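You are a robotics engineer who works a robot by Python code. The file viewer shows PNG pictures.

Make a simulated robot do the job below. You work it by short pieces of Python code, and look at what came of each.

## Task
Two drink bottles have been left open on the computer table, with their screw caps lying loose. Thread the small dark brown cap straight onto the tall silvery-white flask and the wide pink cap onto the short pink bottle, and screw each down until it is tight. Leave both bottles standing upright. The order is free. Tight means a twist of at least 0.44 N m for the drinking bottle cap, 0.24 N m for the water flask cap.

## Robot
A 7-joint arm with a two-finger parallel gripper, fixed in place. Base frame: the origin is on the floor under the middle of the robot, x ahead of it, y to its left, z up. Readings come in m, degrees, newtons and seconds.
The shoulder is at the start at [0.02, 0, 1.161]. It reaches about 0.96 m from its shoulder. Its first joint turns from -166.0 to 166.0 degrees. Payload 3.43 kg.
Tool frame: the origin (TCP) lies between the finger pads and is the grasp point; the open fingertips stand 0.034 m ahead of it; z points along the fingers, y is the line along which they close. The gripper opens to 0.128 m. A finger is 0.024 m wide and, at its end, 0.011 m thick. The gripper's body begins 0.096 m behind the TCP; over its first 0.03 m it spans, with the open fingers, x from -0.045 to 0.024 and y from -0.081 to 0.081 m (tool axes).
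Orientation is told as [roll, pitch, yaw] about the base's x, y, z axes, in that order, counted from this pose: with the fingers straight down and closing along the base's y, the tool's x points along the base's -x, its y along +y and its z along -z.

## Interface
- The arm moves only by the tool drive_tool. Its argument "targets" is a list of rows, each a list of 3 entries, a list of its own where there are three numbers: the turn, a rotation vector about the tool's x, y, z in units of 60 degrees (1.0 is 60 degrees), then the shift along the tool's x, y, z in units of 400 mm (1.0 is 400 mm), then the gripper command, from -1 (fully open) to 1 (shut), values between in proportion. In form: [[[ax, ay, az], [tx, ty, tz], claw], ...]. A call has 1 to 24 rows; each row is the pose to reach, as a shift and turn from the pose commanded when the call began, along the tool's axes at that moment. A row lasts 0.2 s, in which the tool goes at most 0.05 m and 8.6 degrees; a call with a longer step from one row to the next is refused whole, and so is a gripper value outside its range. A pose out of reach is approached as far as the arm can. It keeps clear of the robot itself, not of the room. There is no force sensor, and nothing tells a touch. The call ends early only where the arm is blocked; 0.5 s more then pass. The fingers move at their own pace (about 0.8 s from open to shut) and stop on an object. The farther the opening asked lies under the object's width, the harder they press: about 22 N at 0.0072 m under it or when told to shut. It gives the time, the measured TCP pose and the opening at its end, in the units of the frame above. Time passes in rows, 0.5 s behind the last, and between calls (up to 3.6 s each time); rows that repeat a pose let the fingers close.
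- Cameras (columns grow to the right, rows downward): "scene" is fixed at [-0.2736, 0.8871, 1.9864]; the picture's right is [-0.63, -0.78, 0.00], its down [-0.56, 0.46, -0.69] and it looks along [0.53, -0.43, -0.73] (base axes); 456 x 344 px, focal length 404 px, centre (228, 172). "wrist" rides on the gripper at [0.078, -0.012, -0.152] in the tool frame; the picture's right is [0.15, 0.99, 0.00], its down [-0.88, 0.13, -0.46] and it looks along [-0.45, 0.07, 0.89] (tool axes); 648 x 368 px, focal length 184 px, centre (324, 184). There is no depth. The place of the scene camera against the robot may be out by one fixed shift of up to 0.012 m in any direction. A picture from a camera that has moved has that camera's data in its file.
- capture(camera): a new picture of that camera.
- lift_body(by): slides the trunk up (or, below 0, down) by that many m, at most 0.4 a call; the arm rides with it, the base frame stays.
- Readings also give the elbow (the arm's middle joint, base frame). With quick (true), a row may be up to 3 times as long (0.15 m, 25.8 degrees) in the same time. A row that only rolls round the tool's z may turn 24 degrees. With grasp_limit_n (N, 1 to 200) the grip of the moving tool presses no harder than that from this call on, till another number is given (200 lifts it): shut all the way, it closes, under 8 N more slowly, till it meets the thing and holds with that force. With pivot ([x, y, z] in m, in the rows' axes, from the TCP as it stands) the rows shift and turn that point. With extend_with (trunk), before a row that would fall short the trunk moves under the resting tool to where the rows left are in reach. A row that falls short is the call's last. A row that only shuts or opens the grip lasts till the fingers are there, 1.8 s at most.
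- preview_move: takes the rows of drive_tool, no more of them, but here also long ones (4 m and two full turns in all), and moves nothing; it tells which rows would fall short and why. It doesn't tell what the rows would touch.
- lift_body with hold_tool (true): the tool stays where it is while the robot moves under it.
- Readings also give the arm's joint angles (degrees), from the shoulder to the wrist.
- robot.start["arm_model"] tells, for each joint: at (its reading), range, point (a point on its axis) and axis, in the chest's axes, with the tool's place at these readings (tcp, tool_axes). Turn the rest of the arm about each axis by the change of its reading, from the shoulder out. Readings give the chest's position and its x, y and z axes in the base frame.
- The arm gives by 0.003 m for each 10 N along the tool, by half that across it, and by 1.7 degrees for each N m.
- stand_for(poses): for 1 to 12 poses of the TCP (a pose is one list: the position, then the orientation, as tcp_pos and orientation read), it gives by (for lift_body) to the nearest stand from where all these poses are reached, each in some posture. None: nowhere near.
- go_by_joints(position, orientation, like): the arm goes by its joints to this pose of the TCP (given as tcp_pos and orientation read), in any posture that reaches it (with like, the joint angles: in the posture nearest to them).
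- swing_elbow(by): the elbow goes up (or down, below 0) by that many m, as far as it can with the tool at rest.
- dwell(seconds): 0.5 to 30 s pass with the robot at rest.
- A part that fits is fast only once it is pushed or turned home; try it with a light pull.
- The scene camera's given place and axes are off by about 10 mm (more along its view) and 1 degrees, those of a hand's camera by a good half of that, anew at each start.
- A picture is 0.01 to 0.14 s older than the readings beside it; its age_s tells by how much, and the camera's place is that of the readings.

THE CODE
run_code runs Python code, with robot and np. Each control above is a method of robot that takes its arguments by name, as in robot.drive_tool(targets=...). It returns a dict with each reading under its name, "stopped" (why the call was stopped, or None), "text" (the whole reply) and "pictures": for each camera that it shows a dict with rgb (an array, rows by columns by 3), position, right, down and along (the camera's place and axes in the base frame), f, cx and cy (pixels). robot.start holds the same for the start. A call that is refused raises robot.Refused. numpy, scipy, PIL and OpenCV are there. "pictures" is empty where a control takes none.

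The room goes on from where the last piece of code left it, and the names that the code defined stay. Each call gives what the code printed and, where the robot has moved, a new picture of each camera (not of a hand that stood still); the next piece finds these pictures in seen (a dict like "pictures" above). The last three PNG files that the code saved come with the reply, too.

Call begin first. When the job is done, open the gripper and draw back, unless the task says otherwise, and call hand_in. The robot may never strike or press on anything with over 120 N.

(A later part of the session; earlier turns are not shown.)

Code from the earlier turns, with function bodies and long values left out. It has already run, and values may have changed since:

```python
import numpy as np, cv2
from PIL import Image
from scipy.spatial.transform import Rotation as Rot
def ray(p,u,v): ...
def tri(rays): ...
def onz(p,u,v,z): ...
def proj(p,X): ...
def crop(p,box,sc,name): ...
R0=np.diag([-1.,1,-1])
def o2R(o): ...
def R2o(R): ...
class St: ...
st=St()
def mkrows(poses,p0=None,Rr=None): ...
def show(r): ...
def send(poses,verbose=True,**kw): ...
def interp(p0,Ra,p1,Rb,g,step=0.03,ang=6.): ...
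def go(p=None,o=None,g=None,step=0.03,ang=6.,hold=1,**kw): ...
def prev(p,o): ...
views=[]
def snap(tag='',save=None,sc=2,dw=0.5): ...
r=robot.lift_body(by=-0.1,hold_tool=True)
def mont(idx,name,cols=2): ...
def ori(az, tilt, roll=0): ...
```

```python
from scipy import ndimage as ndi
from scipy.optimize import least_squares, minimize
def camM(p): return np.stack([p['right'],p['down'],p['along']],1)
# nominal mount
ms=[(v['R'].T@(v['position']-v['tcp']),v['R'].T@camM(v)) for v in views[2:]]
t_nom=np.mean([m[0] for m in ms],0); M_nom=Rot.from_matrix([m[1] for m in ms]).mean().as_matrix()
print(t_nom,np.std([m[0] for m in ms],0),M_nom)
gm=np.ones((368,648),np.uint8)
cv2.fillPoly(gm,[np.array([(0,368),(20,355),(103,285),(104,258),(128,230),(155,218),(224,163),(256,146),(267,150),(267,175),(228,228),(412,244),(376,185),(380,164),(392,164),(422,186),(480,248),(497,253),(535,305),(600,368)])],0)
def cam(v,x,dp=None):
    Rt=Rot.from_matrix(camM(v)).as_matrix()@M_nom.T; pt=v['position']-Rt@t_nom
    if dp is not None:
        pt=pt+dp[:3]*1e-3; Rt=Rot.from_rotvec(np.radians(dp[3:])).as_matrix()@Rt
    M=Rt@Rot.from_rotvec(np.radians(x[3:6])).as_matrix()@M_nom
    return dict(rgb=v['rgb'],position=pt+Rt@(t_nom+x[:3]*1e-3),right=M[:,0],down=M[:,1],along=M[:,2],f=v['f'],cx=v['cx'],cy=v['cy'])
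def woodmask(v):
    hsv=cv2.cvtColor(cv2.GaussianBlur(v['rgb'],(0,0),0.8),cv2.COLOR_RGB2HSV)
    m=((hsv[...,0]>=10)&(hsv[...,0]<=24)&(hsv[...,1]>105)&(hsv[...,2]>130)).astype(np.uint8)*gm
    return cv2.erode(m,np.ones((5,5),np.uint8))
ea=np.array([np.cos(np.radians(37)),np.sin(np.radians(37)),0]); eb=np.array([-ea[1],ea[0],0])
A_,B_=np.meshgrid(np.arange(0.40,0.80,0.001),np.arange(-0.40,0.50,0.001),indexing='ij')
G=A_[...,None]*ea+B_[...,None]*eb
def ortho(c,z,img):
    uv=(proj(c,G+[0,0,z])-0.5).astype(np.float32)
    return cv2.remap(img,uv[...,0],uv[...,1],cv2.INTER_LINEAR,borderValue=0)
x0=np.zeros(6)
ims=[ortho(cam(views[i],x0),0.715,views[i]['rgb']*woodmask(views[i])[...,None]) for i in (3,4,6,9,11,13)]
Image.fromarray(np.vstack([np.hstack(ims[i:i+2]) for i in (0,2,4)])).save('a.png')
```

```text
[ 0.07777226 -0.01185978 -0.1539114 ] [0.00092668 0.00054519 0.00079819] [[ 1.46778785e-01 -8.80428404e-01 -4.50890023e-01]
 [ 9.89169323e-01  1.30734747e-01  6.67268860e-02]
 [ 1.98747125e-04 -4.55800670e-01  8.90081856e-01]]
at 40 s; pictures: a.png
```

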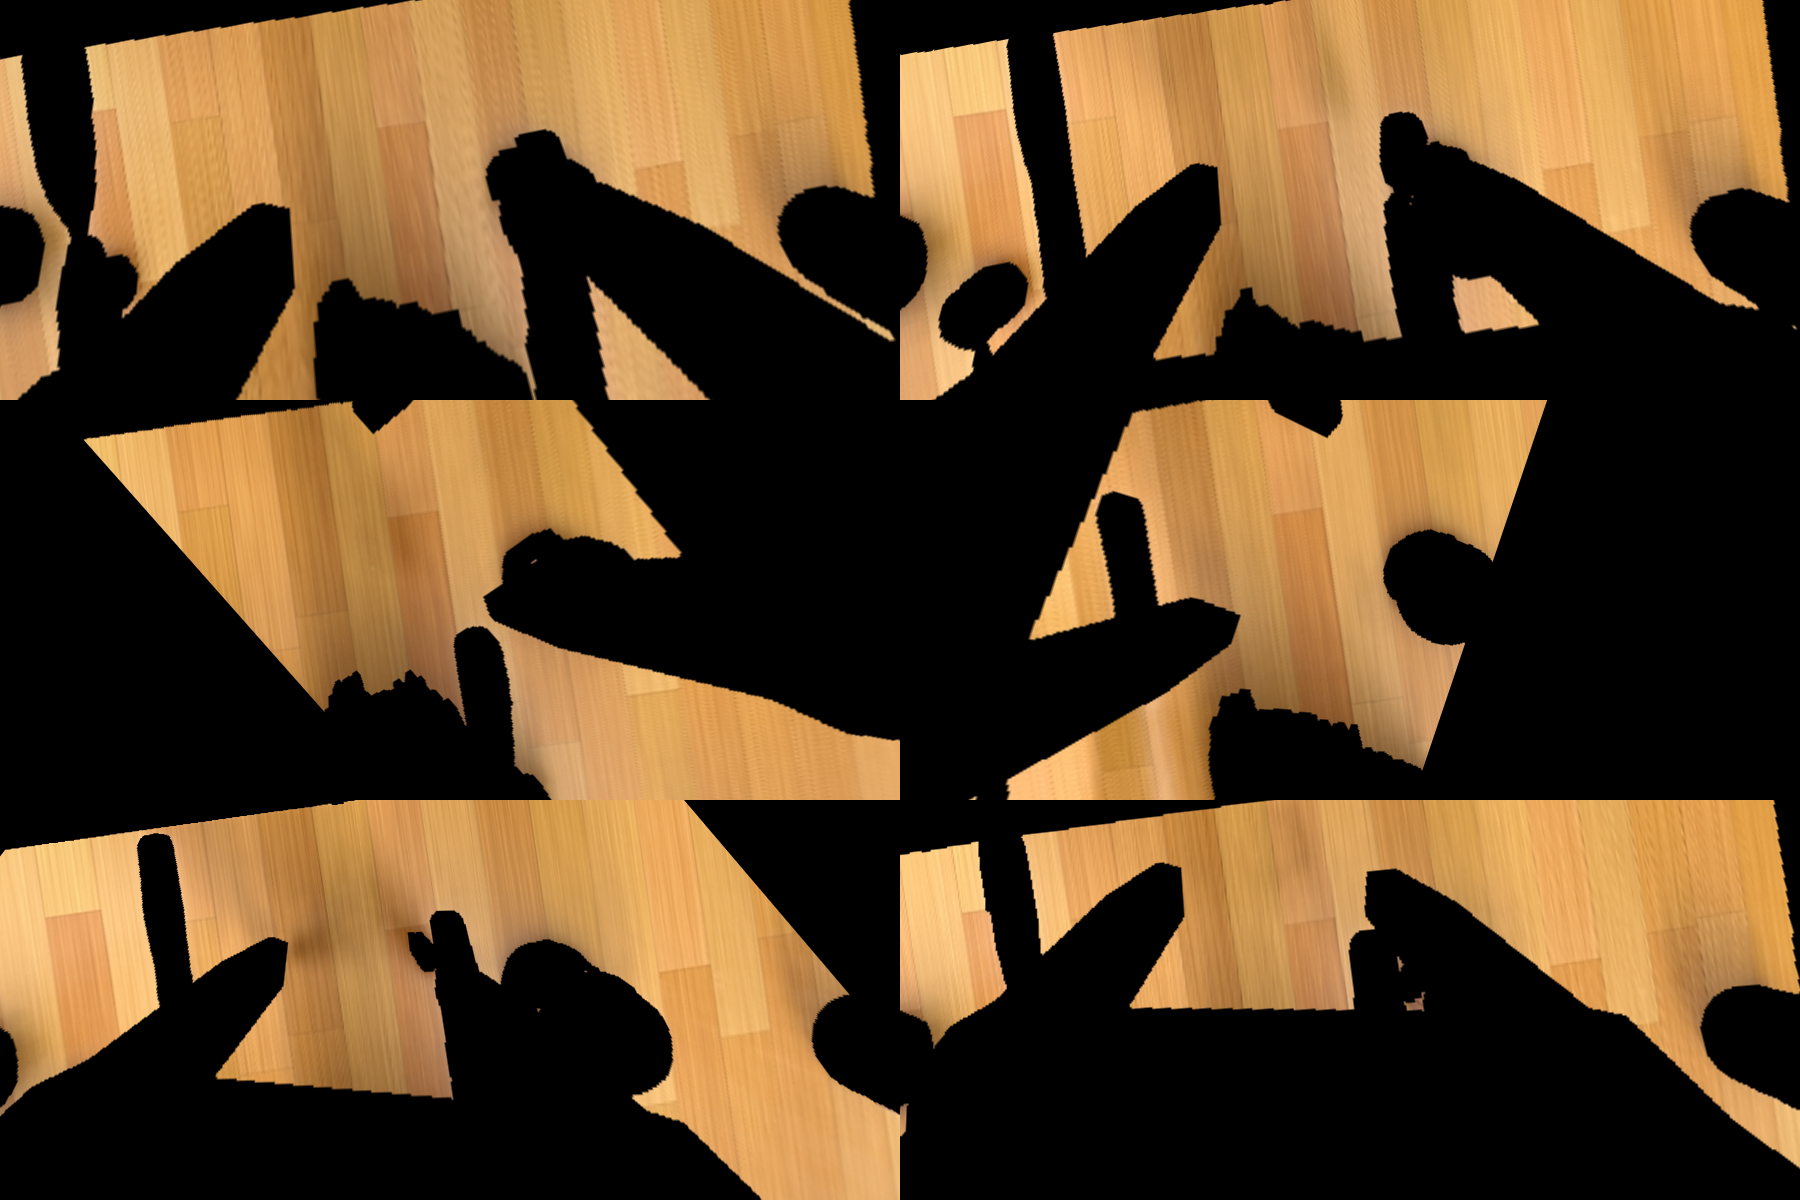

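```python
import time
def projx(c,X,k1=0,fs=0):
    d=np.array(X)-c['position'];z=np.maximum(d@c['along'],1e-3)
    a=(d@c['right'])/z;b=(d@c['down'])/z;r2=np.minimum(a*a+b*b,6)
    k=c['f']*(1+fs)*(1+k1*r2)
    return np.stack([c['cx']+k*a,c['cy']+k*b],-1)
A_,B_=np.meshgrid(np.arange(0.38,0.74,0.0015),np.arange(-0.36,0.46,0.0015),indexing='ij')
G=A_[...,None]*ea+B_[...,None]*eb
IDX=list(range(3,17))
LI={i:np.log(views[i]['rgb'][...,1].astype(np.float32)+5) for i in IDX}
WM={i:woodmask(views[i]).astype(np.float32) for i in IDX}
def feat(i,x,sig,dp=None):
    c=cam(views[i],x,dp); uv=(projx(c,G+[0,0,x[6]*1e-3],x[7]*1e-3,x[8]*1e-3)-0.5).astype(np.float32)
    m=cv2.remap(WM[i],uv[...,0],uv[...,1],cv2.INTER_LINEAR,borderValue=0)
    im=cv2.remap(LI[i],uv[...,0],uv[...,1],cv2.INTER_CUBIC,borderValue=0)
    b=lambda a,s_:cv2.GaussianBlur(a,(0,0),s_)
    m1=b(m,sig);m2=b(m,sig*2.5)
    return b(im*m,sig)/(m1+1e-3)-b(im*m,sig*2.5)/(m2+1e-3), np.clip((m2-0.85)/0.15,0,1)*m
def gn(x,sig,free,iters=4):
    for it in range(iters):
        F,W=map(np.array,zip(*[feat(i,x,sig) for i in IDX]))
        # masks with offsets from normalised blur are removed by per-view weights
        Ws=W.sum(0)+1e-6
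        res=lambda F:(F-(F*W).sum(0)/Ws)
        r=res(F); sc=np.sqrt((W*r*r).sum()/W.sum())
        w=W*(Ws>1.2)/(1+(r/sc/1.5)**2); sel=w>0.01
        J=[]
        for k in free:
            h=[.5,.5,.5,.1,.1,.1,.5,1,2][k]; xx=x.copy(); xx[k]+=h; xm=x.copy(); xm[k]-=h
            J.append((res(np.array([feat(i,xx,sig)[0] for i in IDX]))-res(np.array([feat(i,xm,sig)[0] for i in IDX])))[sel]/(2*h))
        J=np.array(J).T; ww=w[sel]
        dx=-np.linalg.solve(J.T@(J*ww[:,None]),J.T@(ww*r[sel]))
        x=x.copy(); x[free]+=dx*1.3
        print(sig,round(sc,5),np.round(x,2))
    return x
def feat(i,x,sig,dp=None):
    c=cam(views[i],x,dp); uv=(projx(c,G+[0,0,x[6]*1e-3],x[7]*1e-3,x[8]*1e-3)-0.5).astype(np.float32)
    m=cv2.remap(WM[i],uv[...,0],uv[...,1],cv2.INTER_LINEAR,borderValue=0)
    im=cv2.remap(LI[i],uv[...,0],uv[...,1],cv2.INTER_CUBIC,borderValue=0)-5.1
    b=lambda a,s_:cv2.GaussianBlur(a,(0,0),s_)
    m1=b(m,sig);m2=b(m,sig*2.5)
    return b(im*m,sig)/(m1+1e-5)-b(im*m,sig*2.5)/(m2+1e-5), np.clip((m2-0.8)/0.2,0,1)*m
t=time.time()
x=np.array([0,0,0,0,0,0,715.,0,0])
x=gn(x,4,list(range(7)),5); print(time.time()-t)
```

```text
4 0.01213 [ 1.6900e+00 -8.5000e-01 -1.5700e+00 -1.4000e-01  1.7000e-01  2.9000e-01
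  7.1717e+02  0.0000e+00  0.0000e+00]
4 0.01112 [ 3.0900e+00 -1.4300e+00 -2.7600e+00 -2.9000e-01  2.9000e-01  5.3000e-01
  7.1934e+02  0.0000e+00  0.0000e+00]
4 0.01033 [ 3.6200e+00 -1.6700e+00 -3.5100e+00 -4.3000e-01  4.0000e-01  6.8000e-01
  7.2132e+02  0.0000e+00  0.0000e+00]
4 0.0099 [ 3.8500e+00 -2.0600e+00 -4.1000e+00 -5.7000e-01  4.5000e-01  7.4000e-01
  7.2325e+02  0.0000e+00  0.0000e+00]
4 0.00964 [ 3.8000e+00 -2.4200e+00 -4.4500e+00 -6.9000e-01  4.8000e-01  7.5000e-01
  7.2484e+02  0.0000e+00  0.0000e+00]
27.48200535774231
at 40 s; pictures: none, as the robot has not moved
```

```python
np.set_printoptions(suppress=True,linewidth=160,precision=4)
t=time.time()
x=gn(x,4,list(range(9)),4); x=gn(x,2,list(range(9)),4); print(time.time()-t)
```

```text
4 0.00947 [  0.25  -2.39  -1.52  -0.75   0.73   0.66 727.18  -0.91 -16.08]
4 0.00923 [ -2.98  -2.32   0.86  -0.81   0.95   0.61 729.49  -0.72 -30.61]
4 0.00902 [ -5.51  -2.38   3.01  -0.88   1.1    0.55 731.42  -0.51 -42.58]
4 0.00884 [ -7.61  -2.5    4.65  -0.96   1.24   0.52 733.27  -0.48 -51.78]
2 0.00848 [ -8.31  -2.35   4.89  -0.97   1.3    0.5  733.96  -0.89 -53.87]
2 0.00841 [ -8.97  -2.27   5.2   -0.99   1.35   0.49 734.63  -1.33 -56.07]
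2 0.00836 [ -9.59  -2.21   5.66  -1.     1.39   0.48 735.24  -1.84 -58.47]
2 0.0083 [-10.13  -2.22   5.99  -1.03   1.43   0.48 735.82  -2.21 -60.43]
42.83199381828308
at 40 s; pictures: none, as the robot has not moved
```

```python
A_,B_=np.meshgrid(np.arange(0.36,0.80,0.001),np.arange(-0.40,0.50,0.001),indexing='ij')
G=A_[...,None]*ea+B_[...,None]*eb
def orthox(i,x,img=None):
    c=cam(views[i],x); uv=(projx(c,G+[0,0,x[6]*1e-3],x[7]*1e-3,x[8]*1e-3)-0.5).astype(np.float32)
    return cv2.remap(views[i]['rgb'] if img is None else img,uv[...,0],uv[...,1],cv2.INTER_CUBIC,borderValue=0)
def avg(x):
    O=np.array([orthox(i,x) for i in IDX]).astype(float); W=np.array([orthox(i,x,WM[i]) for i in IDX]).clip(0,1)[...,None]
    m=(O*W).sum(0)/(W.sum(0)+1e-3)
    return np.clip((m-[215,155,85])*2.5+140,0,255).astype(np.uint8)
x1=np.array([3.8,-2.42,-4.45,-.69,.48,.75,724.84,0,0])
Image.fromarray(np.vstack([avg(x1),avg(x)])).resize((1800,1760),Image.BICUBIC).save('a.png')
```

```text
at 40 s; pictures: a.png
```

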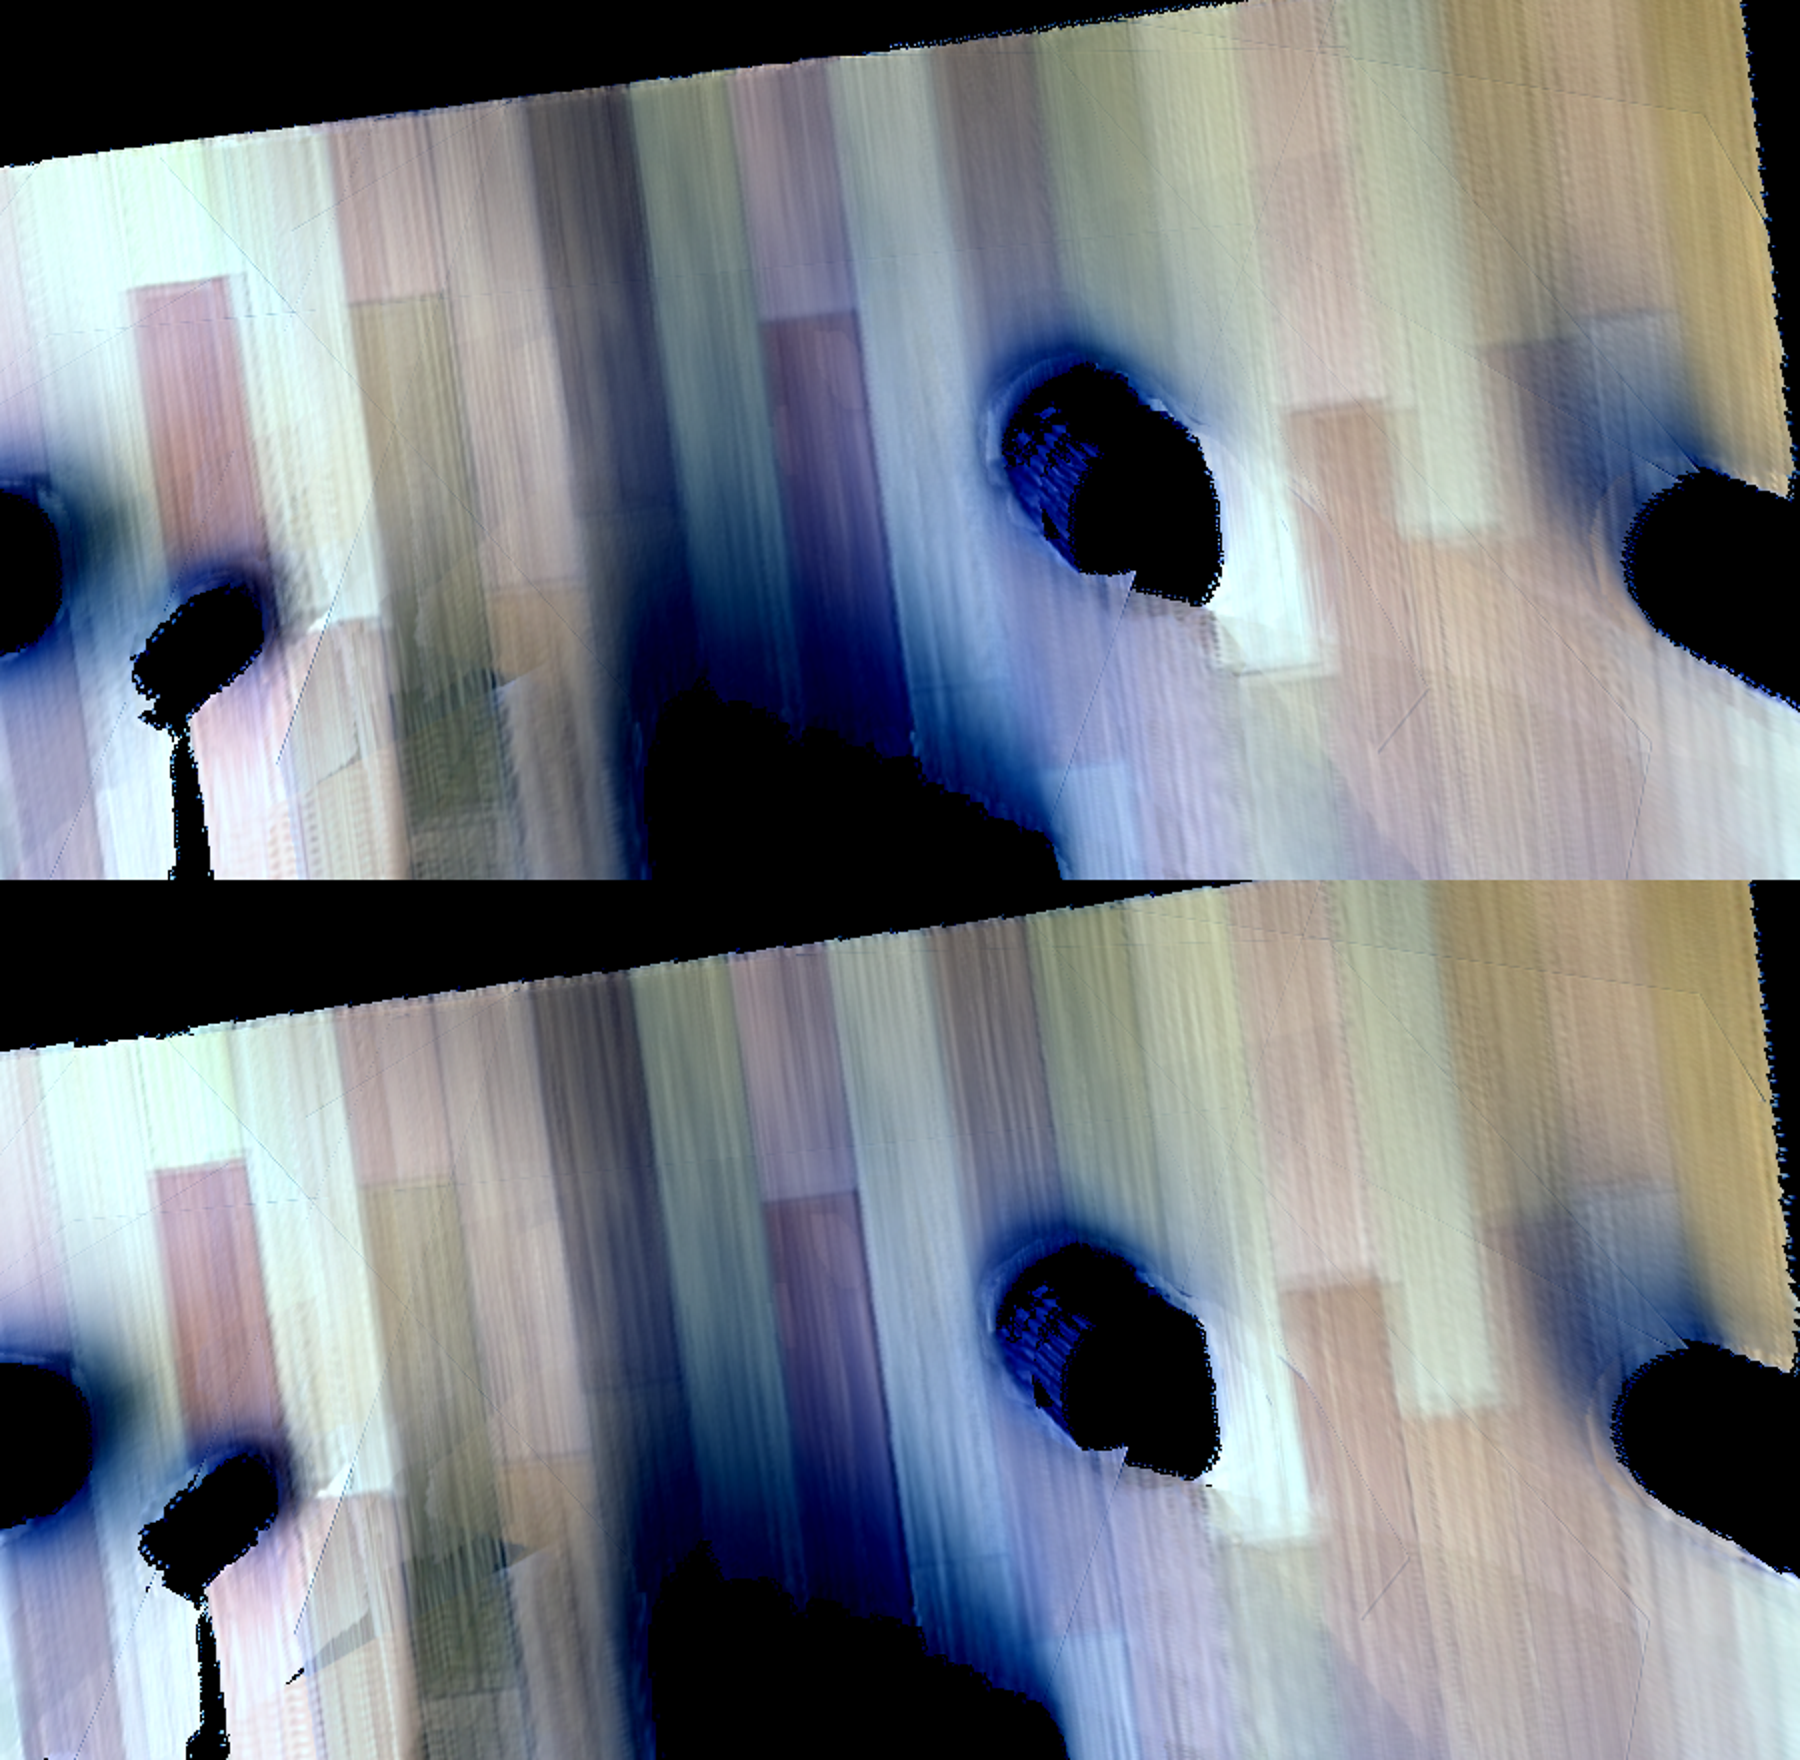

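```python
def edge_pts(i,u0,u1,vmax=140):
    im=views[i]['rgb'].astype(float); d=im[...,0]-im[...,2]
    P=[]
    for u in range(u0,u1,4):
        col=d[:vmax,u]
        k=np.argmax(col>45)
        if k<3 or k>vmax-6: continue
        hi=col[k+2:k+5].mean(); lo=col[max(k-5,0):k-2].mean()
        if hi<80 or lo>15: continue
        fr=np.clip((col[k-2:k+2]-lo)/(hi-lo),0,1).sum()
        P.append((u+.5,k+2-fr))
    return np.array(P)
for i,a,b in [(3,0,545),(4,0,640),(13,0,600),(16,0,585),(0,115,485)]:
    P=edge_pts(i,a,b); c=np.polyfit((P[:,0]-324)/300,P[:,1],2); print(i,len(P),c,np.std(P[:,1]-np.polyval(c,(P[:,0]-324)/300)))
# patches
pts=[(200,285),(405,300),(812,315),(1335,400),(1450,530),(1265,660),(540,585),(340,615),(1625,315),(1530,345),(1085,762),(960,680),(630,505)]
O={i:orthox(i,x) for i in IDX}; OM={i:orthox(i,x,WM[i]) for i in IDX}
rows=[]
for (u,v) in pts:
    u//=2;v//=2
    rows.append(np.hstack([np.clip((O[i][v-25:v+25,u-45:u+45].astype(float)-O[i][v-25:v+25,u-45:u+45].mean((0,1)))*3+128,0,255)*(OM[i][v-25:v+25,u-45:u+45,None]>0.5) for i in IDX]))
Image.fromarray(np.vstack(rows).astype(np.uint8)).resize((1890,975)).save('a.png')
```

```text
3 130 [ 0.1769 20.7046 57.0559] 0.14763351545234113
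4 145 [ 0.0296 21.7729 40.7874] 0.1451244656134248
13 126 [ -0.0122  -9.0334 110.728 ] 0.1300029077321908
16 131 [  0.1127 -10.1159  51.7922] 0.15662143782632448
0 89 [  0.2162 -10.6944  91.3666] 0.10315084713589547
at 40 s; pictures: a.png
```

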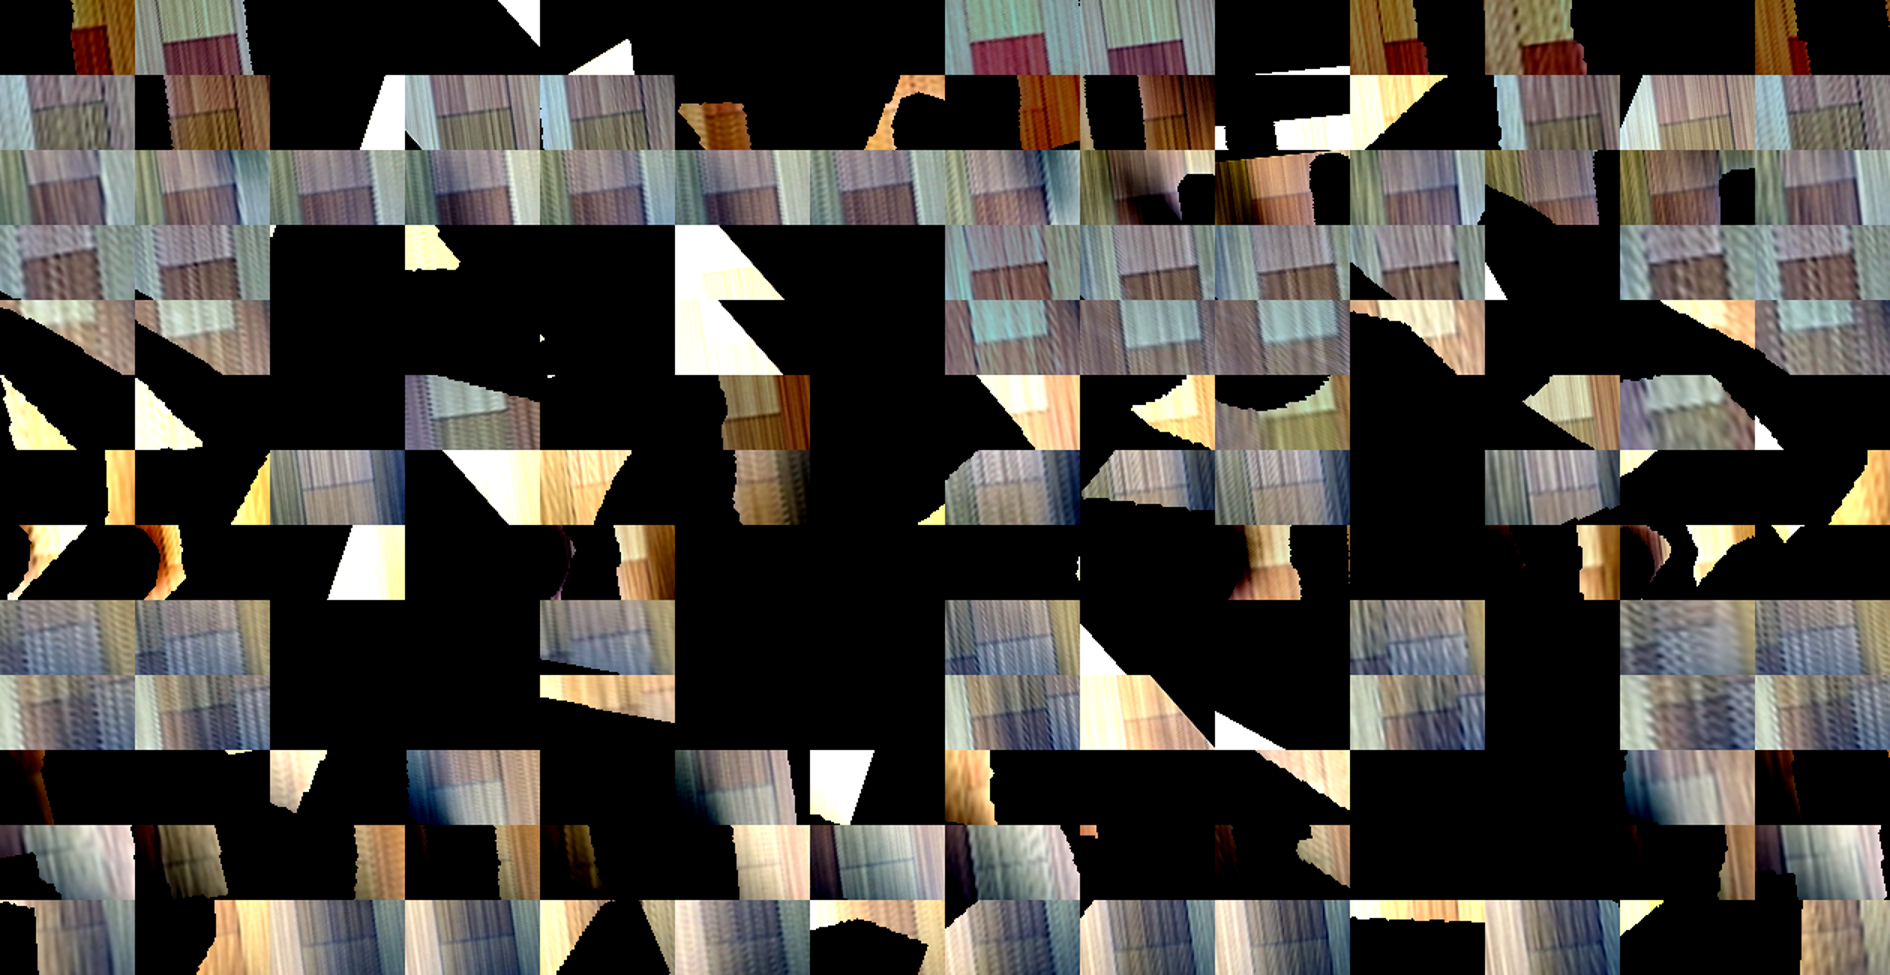

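```python
def hp(i,x):
    im=np.log(orthox(i,x).astype(np.float32)+5); m=(orthox(i,x,WM[i])>0.5).astype(np.float32)
    g=im[...,1]
    b=lambda a,s_:cv2.GaussianBlur(a,(0,0),s_)
    f=(b(g*m,1.3)/(b(m,1.3)+1e-5)-b(g*m,6)/(b(m,6)+1e-5))*m
    return f,m
def match(x,pts,rad=9):
    H={i:hp(i,x) for i in IDX}; obs=[]
    for j,(u,v) in enumerate(pts):
        u//=2;v//=2; hw,hh=33,14
        ok=[i for i in IDX if H[i][1][v-hh:v+hh+1,u-hw:u+hw+1].mean()>0.8]
        if len(ok)<2: continue
        X=G[v,u]+[0,0,x[6]*1e-3]
        ref=min([i for i in ok],key=lambda i:np.linalg.norm(views[i]['position']-X)+(1-H[i][1][v-hh:v+hh+1,u-hw:u+hw+1].mean())*2)
        T=H[ref][0][v-hh:v+hh+1,u-hw:u+hw+1]
        for i in ok:
            r=cv2.matchTemplate(H[i][0][v-hh-rad:v+hh+1+rad,u-hw-rad:u+hw+1+rad],T,cv2.TM_CCOEFF_NORMED)
            a,b=np.unravel_index(r.argmax(),r.shape)
            if a in(0,2*rad) or b in(0,2*rad) or r.max()<0.6: continue
            yy,xx=np.mgrid[-1:2,-1:2]; c=np.linalg.lstsq(np.c_[np.ones(9),xx.ravel(),yy.ravel(),xx.ravel()**2,(xx*yy).ravel(),yy.ravel()**2],r[a-1:a+2,b-1:b+2].ravel(),rcond=None)[0]
            d=np.linalg.solve([[2*c[3],c[4]],[c[4],2*c[5]]],-c[1:3]); d=np.clip(d,-1,1)
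            XX=X+ea*(a-rad+d[1])*1e-3+eb*(b-rad+d[0])*1e-3
            obs.append((i,j,projx(cam(views[i],x),XX,x[7]*1e-3,x[8]*1e-3),X,r.max()))
    return obs
def ba(obs,x,freef=False,perview=None):
    js=sorted({o[1] for o in obs}); X0=np.array([[o[3][:2] for o in obs if o[1]==j][0] for j in js])*1e3
    def unpack(v):
        xx=np.r_[v[:7],0,v[7] if freef else 0]; return xx,v[8:8+2*len(js)].reshape(-1,2),v[8+2*len(js):].reshape(-1,6)
    def f(v):
        xx,P,D=unpack(v)
        C={i:cam(views[i],xx,D[k] if perview else None) for k,i in enumerate(IDX)}
        r=[(projx(C[i],np.r_[P[js.index(j)],xx[6]]*1e-3,0,xx[8]*1e-3)-uv)/0.3 for i,j,uv,_,_ in obs]
        return np.r_[np.ravel(r),v[7]*1e-3,(D/np.array([perview[0]]*3+[perview[1]]*3)).ravel() if perview else []]
    sol=least_squares(f,np.r_[x[:7],0,X0.ravel(),np.zeros(6*len(IDX) if perview else 0)],loss='soft_l1')
    xx,P,D=unpack(sol.x); r=sol.fun[:2*len(obs)].reshape(-1,2)*0.3
    print('x',xx,'rms',np.sqrt((r**2).mean()),'med',np.median(abs(r)),'sd',np.sqrt(np.diag(np.linalg.pinv(sol.jac.T@sol.jac)))[:8])
    return xx,r,D
obs=match(x,pts); print(len(obs))
xa,r,_=ba(obs,x); xb,r,_=ba(obs,x,True)
for i in IDX: print(i,[(o[1],tuple(np.round(rr,1).tolist())) for o,rr in zip(obs,r) if o[0]==i])
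xc,r,D=ba(obs,x,False,(1,0.1)); print(D)
```

```text
56
x [ -1.6587  -3.0294  -0.2652  -1.1506   0.1923   0.122  751.3634   0.       0.    ] rms 0.3801528931738619 med 0.2134476417758151 sd [   0.4857    0.5055    0.4579    0.0788    0.0775    0.0753    0.8971 1000.    ]
x [ -1.4461  -3.1262  -0.6909  -1.1659   0.1966   0.1203 751.5198   0.       2.7547] rms 0.37881658918929967 med 0.210915766183561 sd [0.5367 0.5228 0.6458 0.082  0.0771 0.0758 0.9126 2.9001]
3 [(2, (-0.3, -0.2)), (8, (0.0, -0.2)), (9, (-0.1, -0.3))]
4 [(0, (-0.3, 0.6)), (2, (0.4, 0.5)), (8, (0.5, 0.7)), (9, (0.4, 0.5))]
5 [(2, (0.2, 0.2)), (6, (0.1, 0.1)), (12, (0.2, 0.3))]
6 [(1, (0.1, 0.3)), (2, (0.3, 0.0)), (5, (0.1, -0.1)), (10, (-0.2, -0.1)), (12, (0.2, -0.6))]
7 [(1, (-0.2, 0.0)), (2, (-0.2, -0.1)), (8, (-0.3, -0.4))]
8 [(2, (-0.6, -0.3)), (10, (-1.5, -0.4)), (12, (-0.4, -0.1))]
9 [(2, (0.4, -0.1)), (11, (-0.0, 0.1))]
10 [(0, (0.3, -0.1)), (2, (0.6, -0.4)), (6, (0.2, -0.1)), (8, (0.1, -0.5)), (9, (0.0, -0.7)), (11, (0.8, -0.3)), (12, (0.4, -0.2))]
11 [(0, (0.0, -0.2)), (3, (0.3, -0.1)), (4, (0.2, 0.2)), (6, (-0.1, 0.2)), (12, (0.1, 0.2))]
12 [(3, (-0.5, -0.7)), (4, (-0.2, -0.6)), (6, (0.0, -0.3)), (12, (0.1, -0.1))]
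13 [(2, (-0.4, 0.9)), (3, (-0.1, 0.4)), (8, (-0.7, 0.3)), (9, (-0.7, 0.3))]
14 [(1, (-0.1, -0.1)), (6, (-0.7, 0.1)), (12, (-0.6, 0.1))]
15 [(1, (0.2, 0.0)), (3, (0.8, -0.0)), (5, (0.2, 0.1)), (9, (0.5, 0.0)), (10, (0.3, 0.2))]
16 [(1, (-0.7, 0.2)), (2, (-0.1, 0.2)), (8, (-0.1, 0.3)), (9, (-0.2, 0.2)), (11, (-0.4, 0.7))]
x [ -1.5012  -1.8363   0.2276  -0.9913   0.0831   0.2127 752.5276   0.       0.    ] rms 0.06258070047363601 med 0.03562067802204183 sd [   1.0055    0.7552    1.414     0.1188    0.1395    0.2222    2.3591 1000.    ]
[[-0.1365 -0.458  -0.1483 -0.0238  0.0017  0.0114]
 [ 0.1423  0.6522  0.8363  0.0314  0.0129 -0.024 ]
 [-0.3518  0.3149 -0.4074  0.0086  0.013   0.004 ]
 [ 0.0948 -0.1566  0.3999 -0.0003 -0.0088 -0.0076]
 [ 0.3526 -0.1792 -0.3002 -0.0326 -0.0301  0.0285]
 [-0.4641 -0.9412 -0.7482 -0.0309  0.018  -0.007 ]
 [ 0.1897  0.0371 -0.4786 -0.0059 -0.0005  0.0016]
 [-0.8542  0.3465 -0.4353  0.0094  0.0162  0.0237]
 [-0.2484  0.0551  0.3977  0.0261  0.0198 -0.0738]
 [-0.1471 -0.0335 -0.755  -0.0246 -0.0173  0.0417]
 [ 1.1725  0.3581  0.2181  0.0126 -0.0114  0.019 ]
 [ 0.2838 -0.316   0.1055  0.0059 -0.0111 -0.0275]
 [-0.2861  0.332   0.9213  0.0289  0.0105  0.0147]
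 [ 0.4512 -0.1526  0.5266 -0.0008 -0.0205 -0.0246]]
at 40 s; pictures: none, as the robot has not moved
```

```python
obs=match(xa,pts,6); print(len(obs))
xc,r,D=ba(obs,xa,False,(0.6,0.04))
XC=xc.copy(); ZT=xc[6]*1e-3
def C(i): return cam(views[i] if isinstance(i,int) else i,XC)
def toolcam():
    M=Rot.from_rotvec(np.radians(XC[3:6])).as_matrix()@M_nom
    return dict(position=t_nom+XC[:3]*1e-3,right=M[:,0],down=M[:,1],along=M[:,2],f=184.2,cx=324.,cy=184.)
def overlay(c,curves,box,sc,name=None,rgb=None,cols=None):
    im=Image.fromarray(c['rgb'] if rgb is None else rgb).crop(box); im=np.array(im.resize((im.width*sc,im.height*sc),Image.BICUBIC))
    for k,cv in enumerate(curves):
        uv=(proj(c,np.array(cv))-box[:2])*sc-0.5
        col=[(0,255,0),(0,255,255),(255,0,0),(255,255,0),(0,80,255)][k%5]
        for a in uv:
            if np.all(abs(a)<1e4): cv2.circle(im,(int(round(a[0])),int(round(a[1]))),1,col,-1)
    if name: Image.fromarray(im).save(name)
    return im
def line(a,b,n=20): return np.linspace(a,b,n)
def circ(c,r,n=48): t=np.linspace(0,2*np.pi,n,endpoint=False); return np.array(c)+r*np.c_[np.cos(t),np.sin(t),0*t]
cur=[]
for sy in(-1,1): cur.append(np.vstack([line([-.012,sy*.064,.034],[.012,sy*.064,.034]),line([.012,sy*.064,.034],[.012,sy*.064,-.05]),line([-.012,sy*.064,.034],[-.012,sy*.064,-.05])]))
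overlay(toolcam(),cur,(190,135,450,245),7,'a.png',rgb=views[13]['rgb'])
crop(views[12],(410,70,540,180),9,'b.png')
crop(views[4],(470,190,648,320),8,'c.png')
```

```text
67
x [ -1.0648  -1.8915   0.2674  -1.0134   0.0332   0.2303 751.9591   0.       0.    ] rms 0.12012669505708974 med 0.05230138124187533 sd [   0.6493    0.5109    0.965     0.0789    0.0898    0.1253    1.4979 1000.    ]
at 40 s; pictures: a.png, b.png, c.png
```

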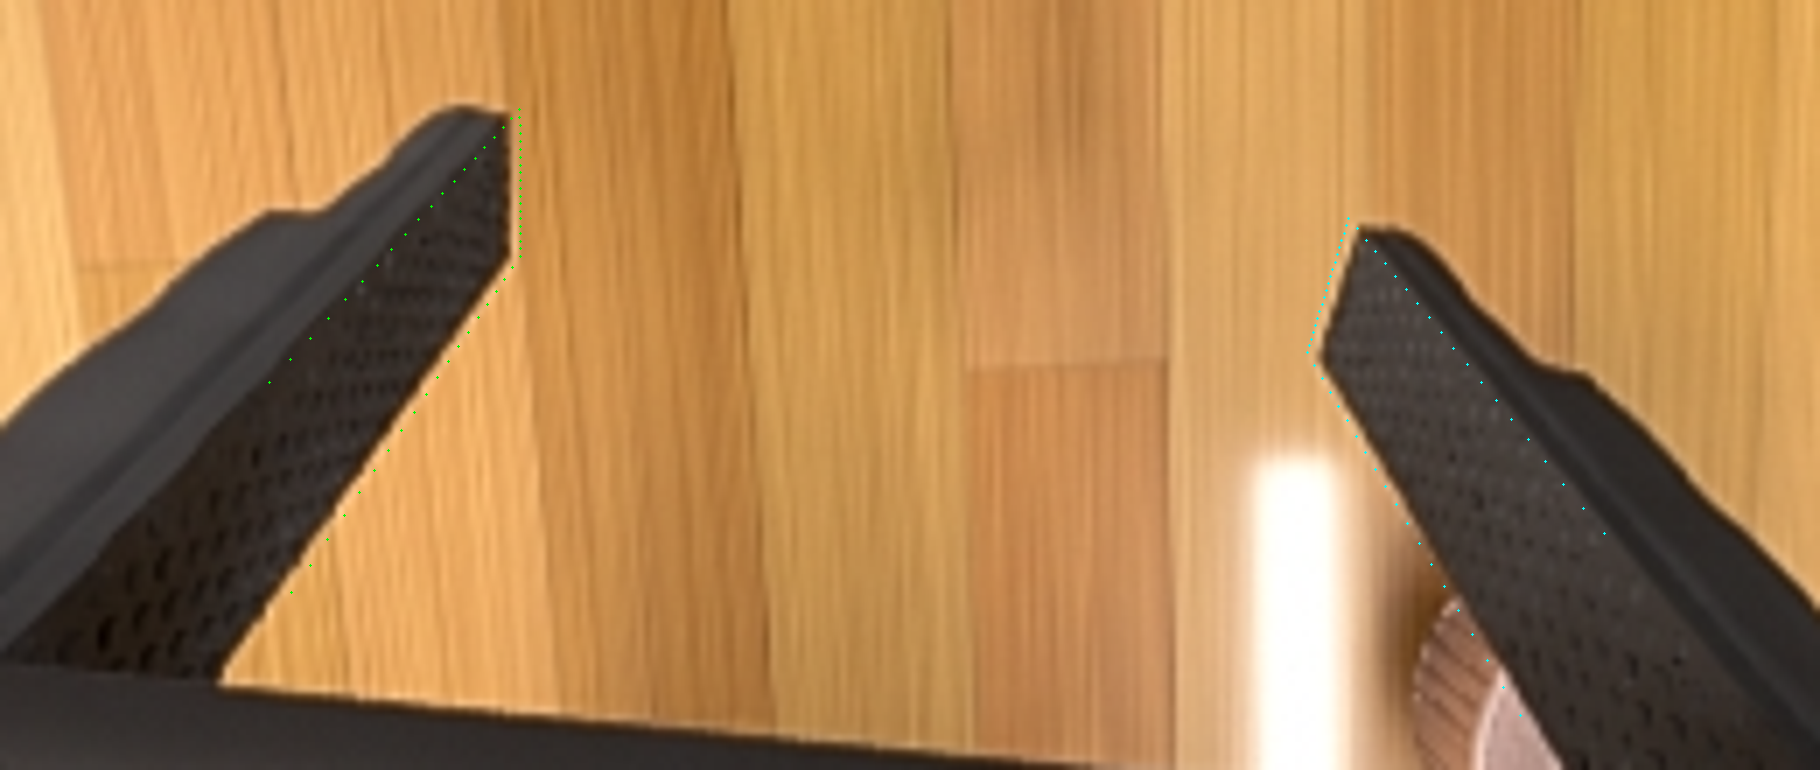

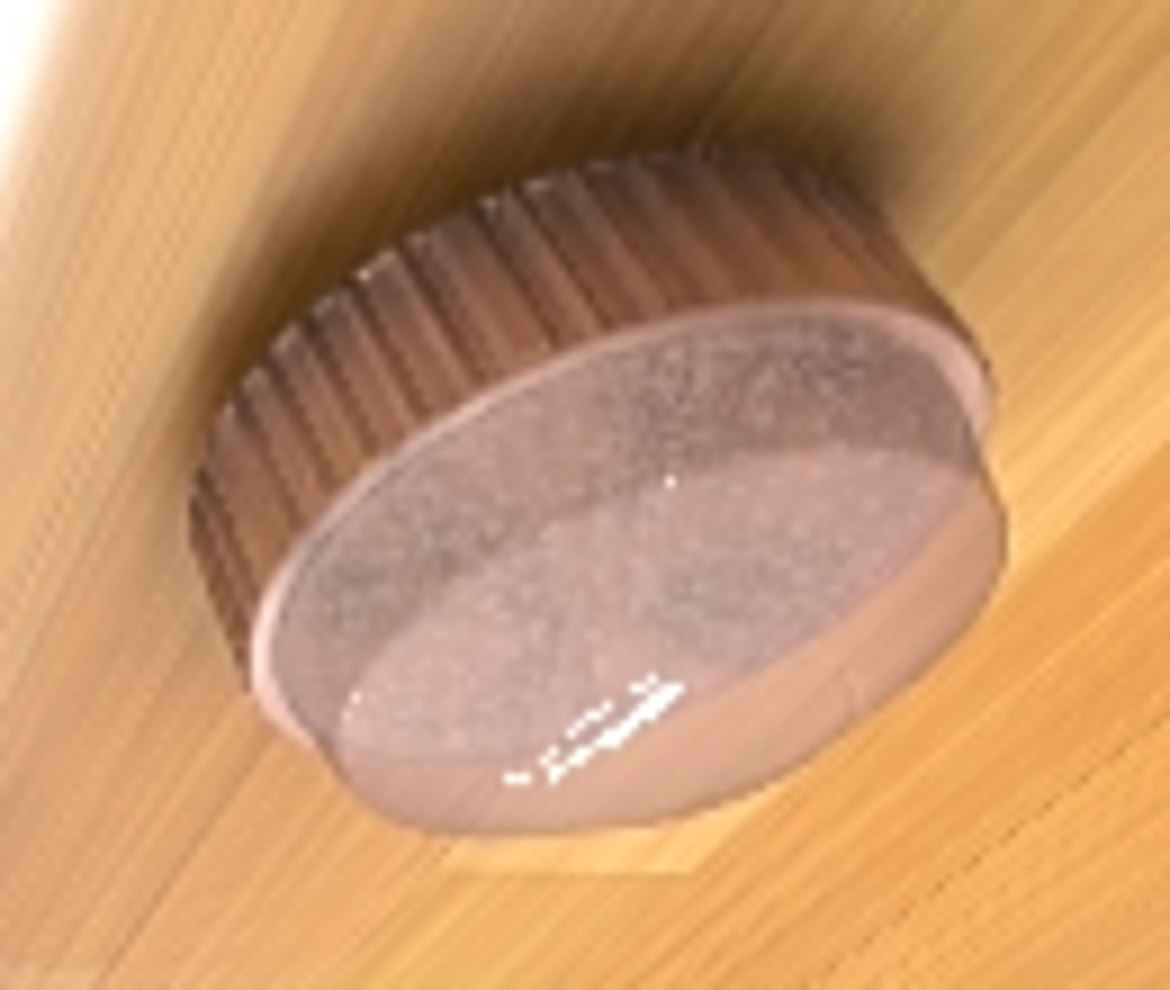

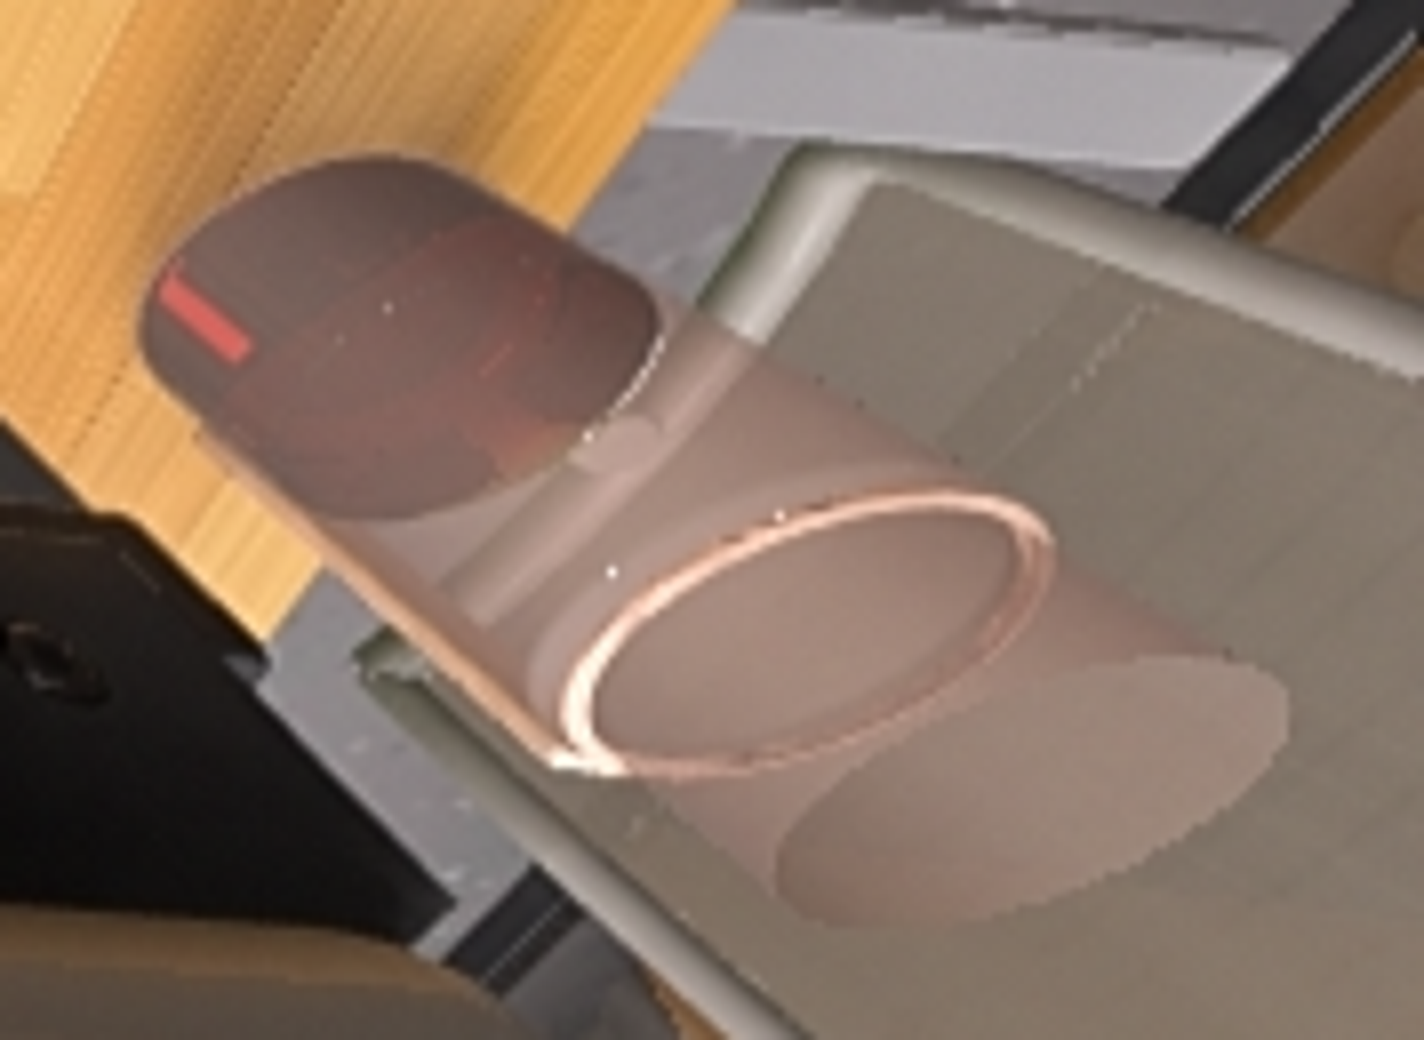

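```python
def px(pts,org,sc): return np.array(pts,float)/sc+org
def circ_res(c,uvs,cen,r):
    P=proj(c,circ(cen,r,360)); out=[]
    for uv in uvs:
        k=np.argmin(((P-uv)**2).sum(1)); t=P[(k+1)%360]-P[k-1]; t/=np.linalg.norm(t)
        d=uv-P[k]; out.append(d[0]*t[1]-d[1]*t[0])
    return out
def fit(model,p0,data):
    f=lambda p:np.concatenate([circ_res(c,uv,*model(p)[k]) for c,k,uv in data])
    sol=least_squares(f,np.array(p0,float),x_scale=0.001,diff_step=None,loss='soft_l1',f_scale=0.5)
    print('fit',sol.x,'rms',np.sqrt((sol.fun**2).mean()).round(2)); return sol.x
o=(410,70)
mcap=lambda p:[([p[0],p[1],ZT],p[2]),([p[0],p[1],ZT+p[3]],p[2]),([p[0],p[1],ZT+p[4]],p[5])]
pc=fit(mcap,[.39,.46,.035,.02,.04,.033],[(C(12),0,px([(190,510),(230,400),(300,320),(410,235),(520,182),(620,155),(720,147)],o,9)),(C(12),1,px([(252,660),(280,570),(370,462),(500,380),(650,315),(800,298),(930,330),(990,390),(280,725)],o,9)),(C(12),2,px([(340,730),(400,640),(550,525),(700,462),(850,445),(980,480),(1005,550),(940,650),(800,750),(600,825),(450,835),(370,795)],o,9))])
o=(470,190)
mb=lambda p:[([p[0],p[1],ZT],p[2]),([p[0],p[1],ZT+p[3]],p[4]),([p[0],p[1],ZT+p[5]],p[6])]
pb=fit(mb,[.25,.68,.035,.1,.033,.13,.03],[(C(4),0,px([(140,330),(180,245),(260,180),(360,152),(420,160)],o,8)),(C(4),1,px([(572,715),(620,625),(750,540),(920,495),(1020,510),(1047,560),(1000,640),(850,735),(700,772),(600,765)],o,8)),(C(4),2,px([(778,880),(850,775),(1000,695),(1190,655),(1285,700),(1240,790),(1080,880),(880,925),(800,910)],o,8))])
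def around(i,curves,sc=5,size=(110,80)):
    c=C(i); m=proj(c,np.vstack(curves)); m=(m.min(0)+m.max(0))/2; b=(int(m[0]-size[0]/2),int(m[1]-size[1]/2)); return overlay(c,curves,(b[0],b[1],b[0]+size[0],b[1]+size[1]),sc)
def grid(ims,name,cols=3):
    while len(ims)%cols: ims.append(ims[0]*0)
    Image.fromarray(np.vstack([np.hstack(ims[i:i+cols]) for i in range(0,len(ims),cols)])).save(name)
grid([around(i,[circ(*a) for a in mcap(pc)]) for i in (5,8,9)]+[around(i,[circ(*a) for a in mb(pb)]) for i in (0,15,16)],'a.png')
crop(views[0],(120,130,250,225),10,'b.png')
grid([np.array(Image.fromarray(views[i]['rgb']).crop((u-35,v-25,u+35,v+25)).resize((700,500),Image.BICUBIC)) for i,u,v in [(7,107,127),(12,171,135),(14,267,214),(15,37,262)]],'c.png',2)
```

```text
fit [0.3889 0.4597 0.0385 0.03   0.0481 0.0327] rms 0.39
fit [0.257  0.6918 0.0376 0.1027 0.038  0.1331 0.0356] rms 0.29
at 40 s; pictures: a.png, b.png, c.png
```

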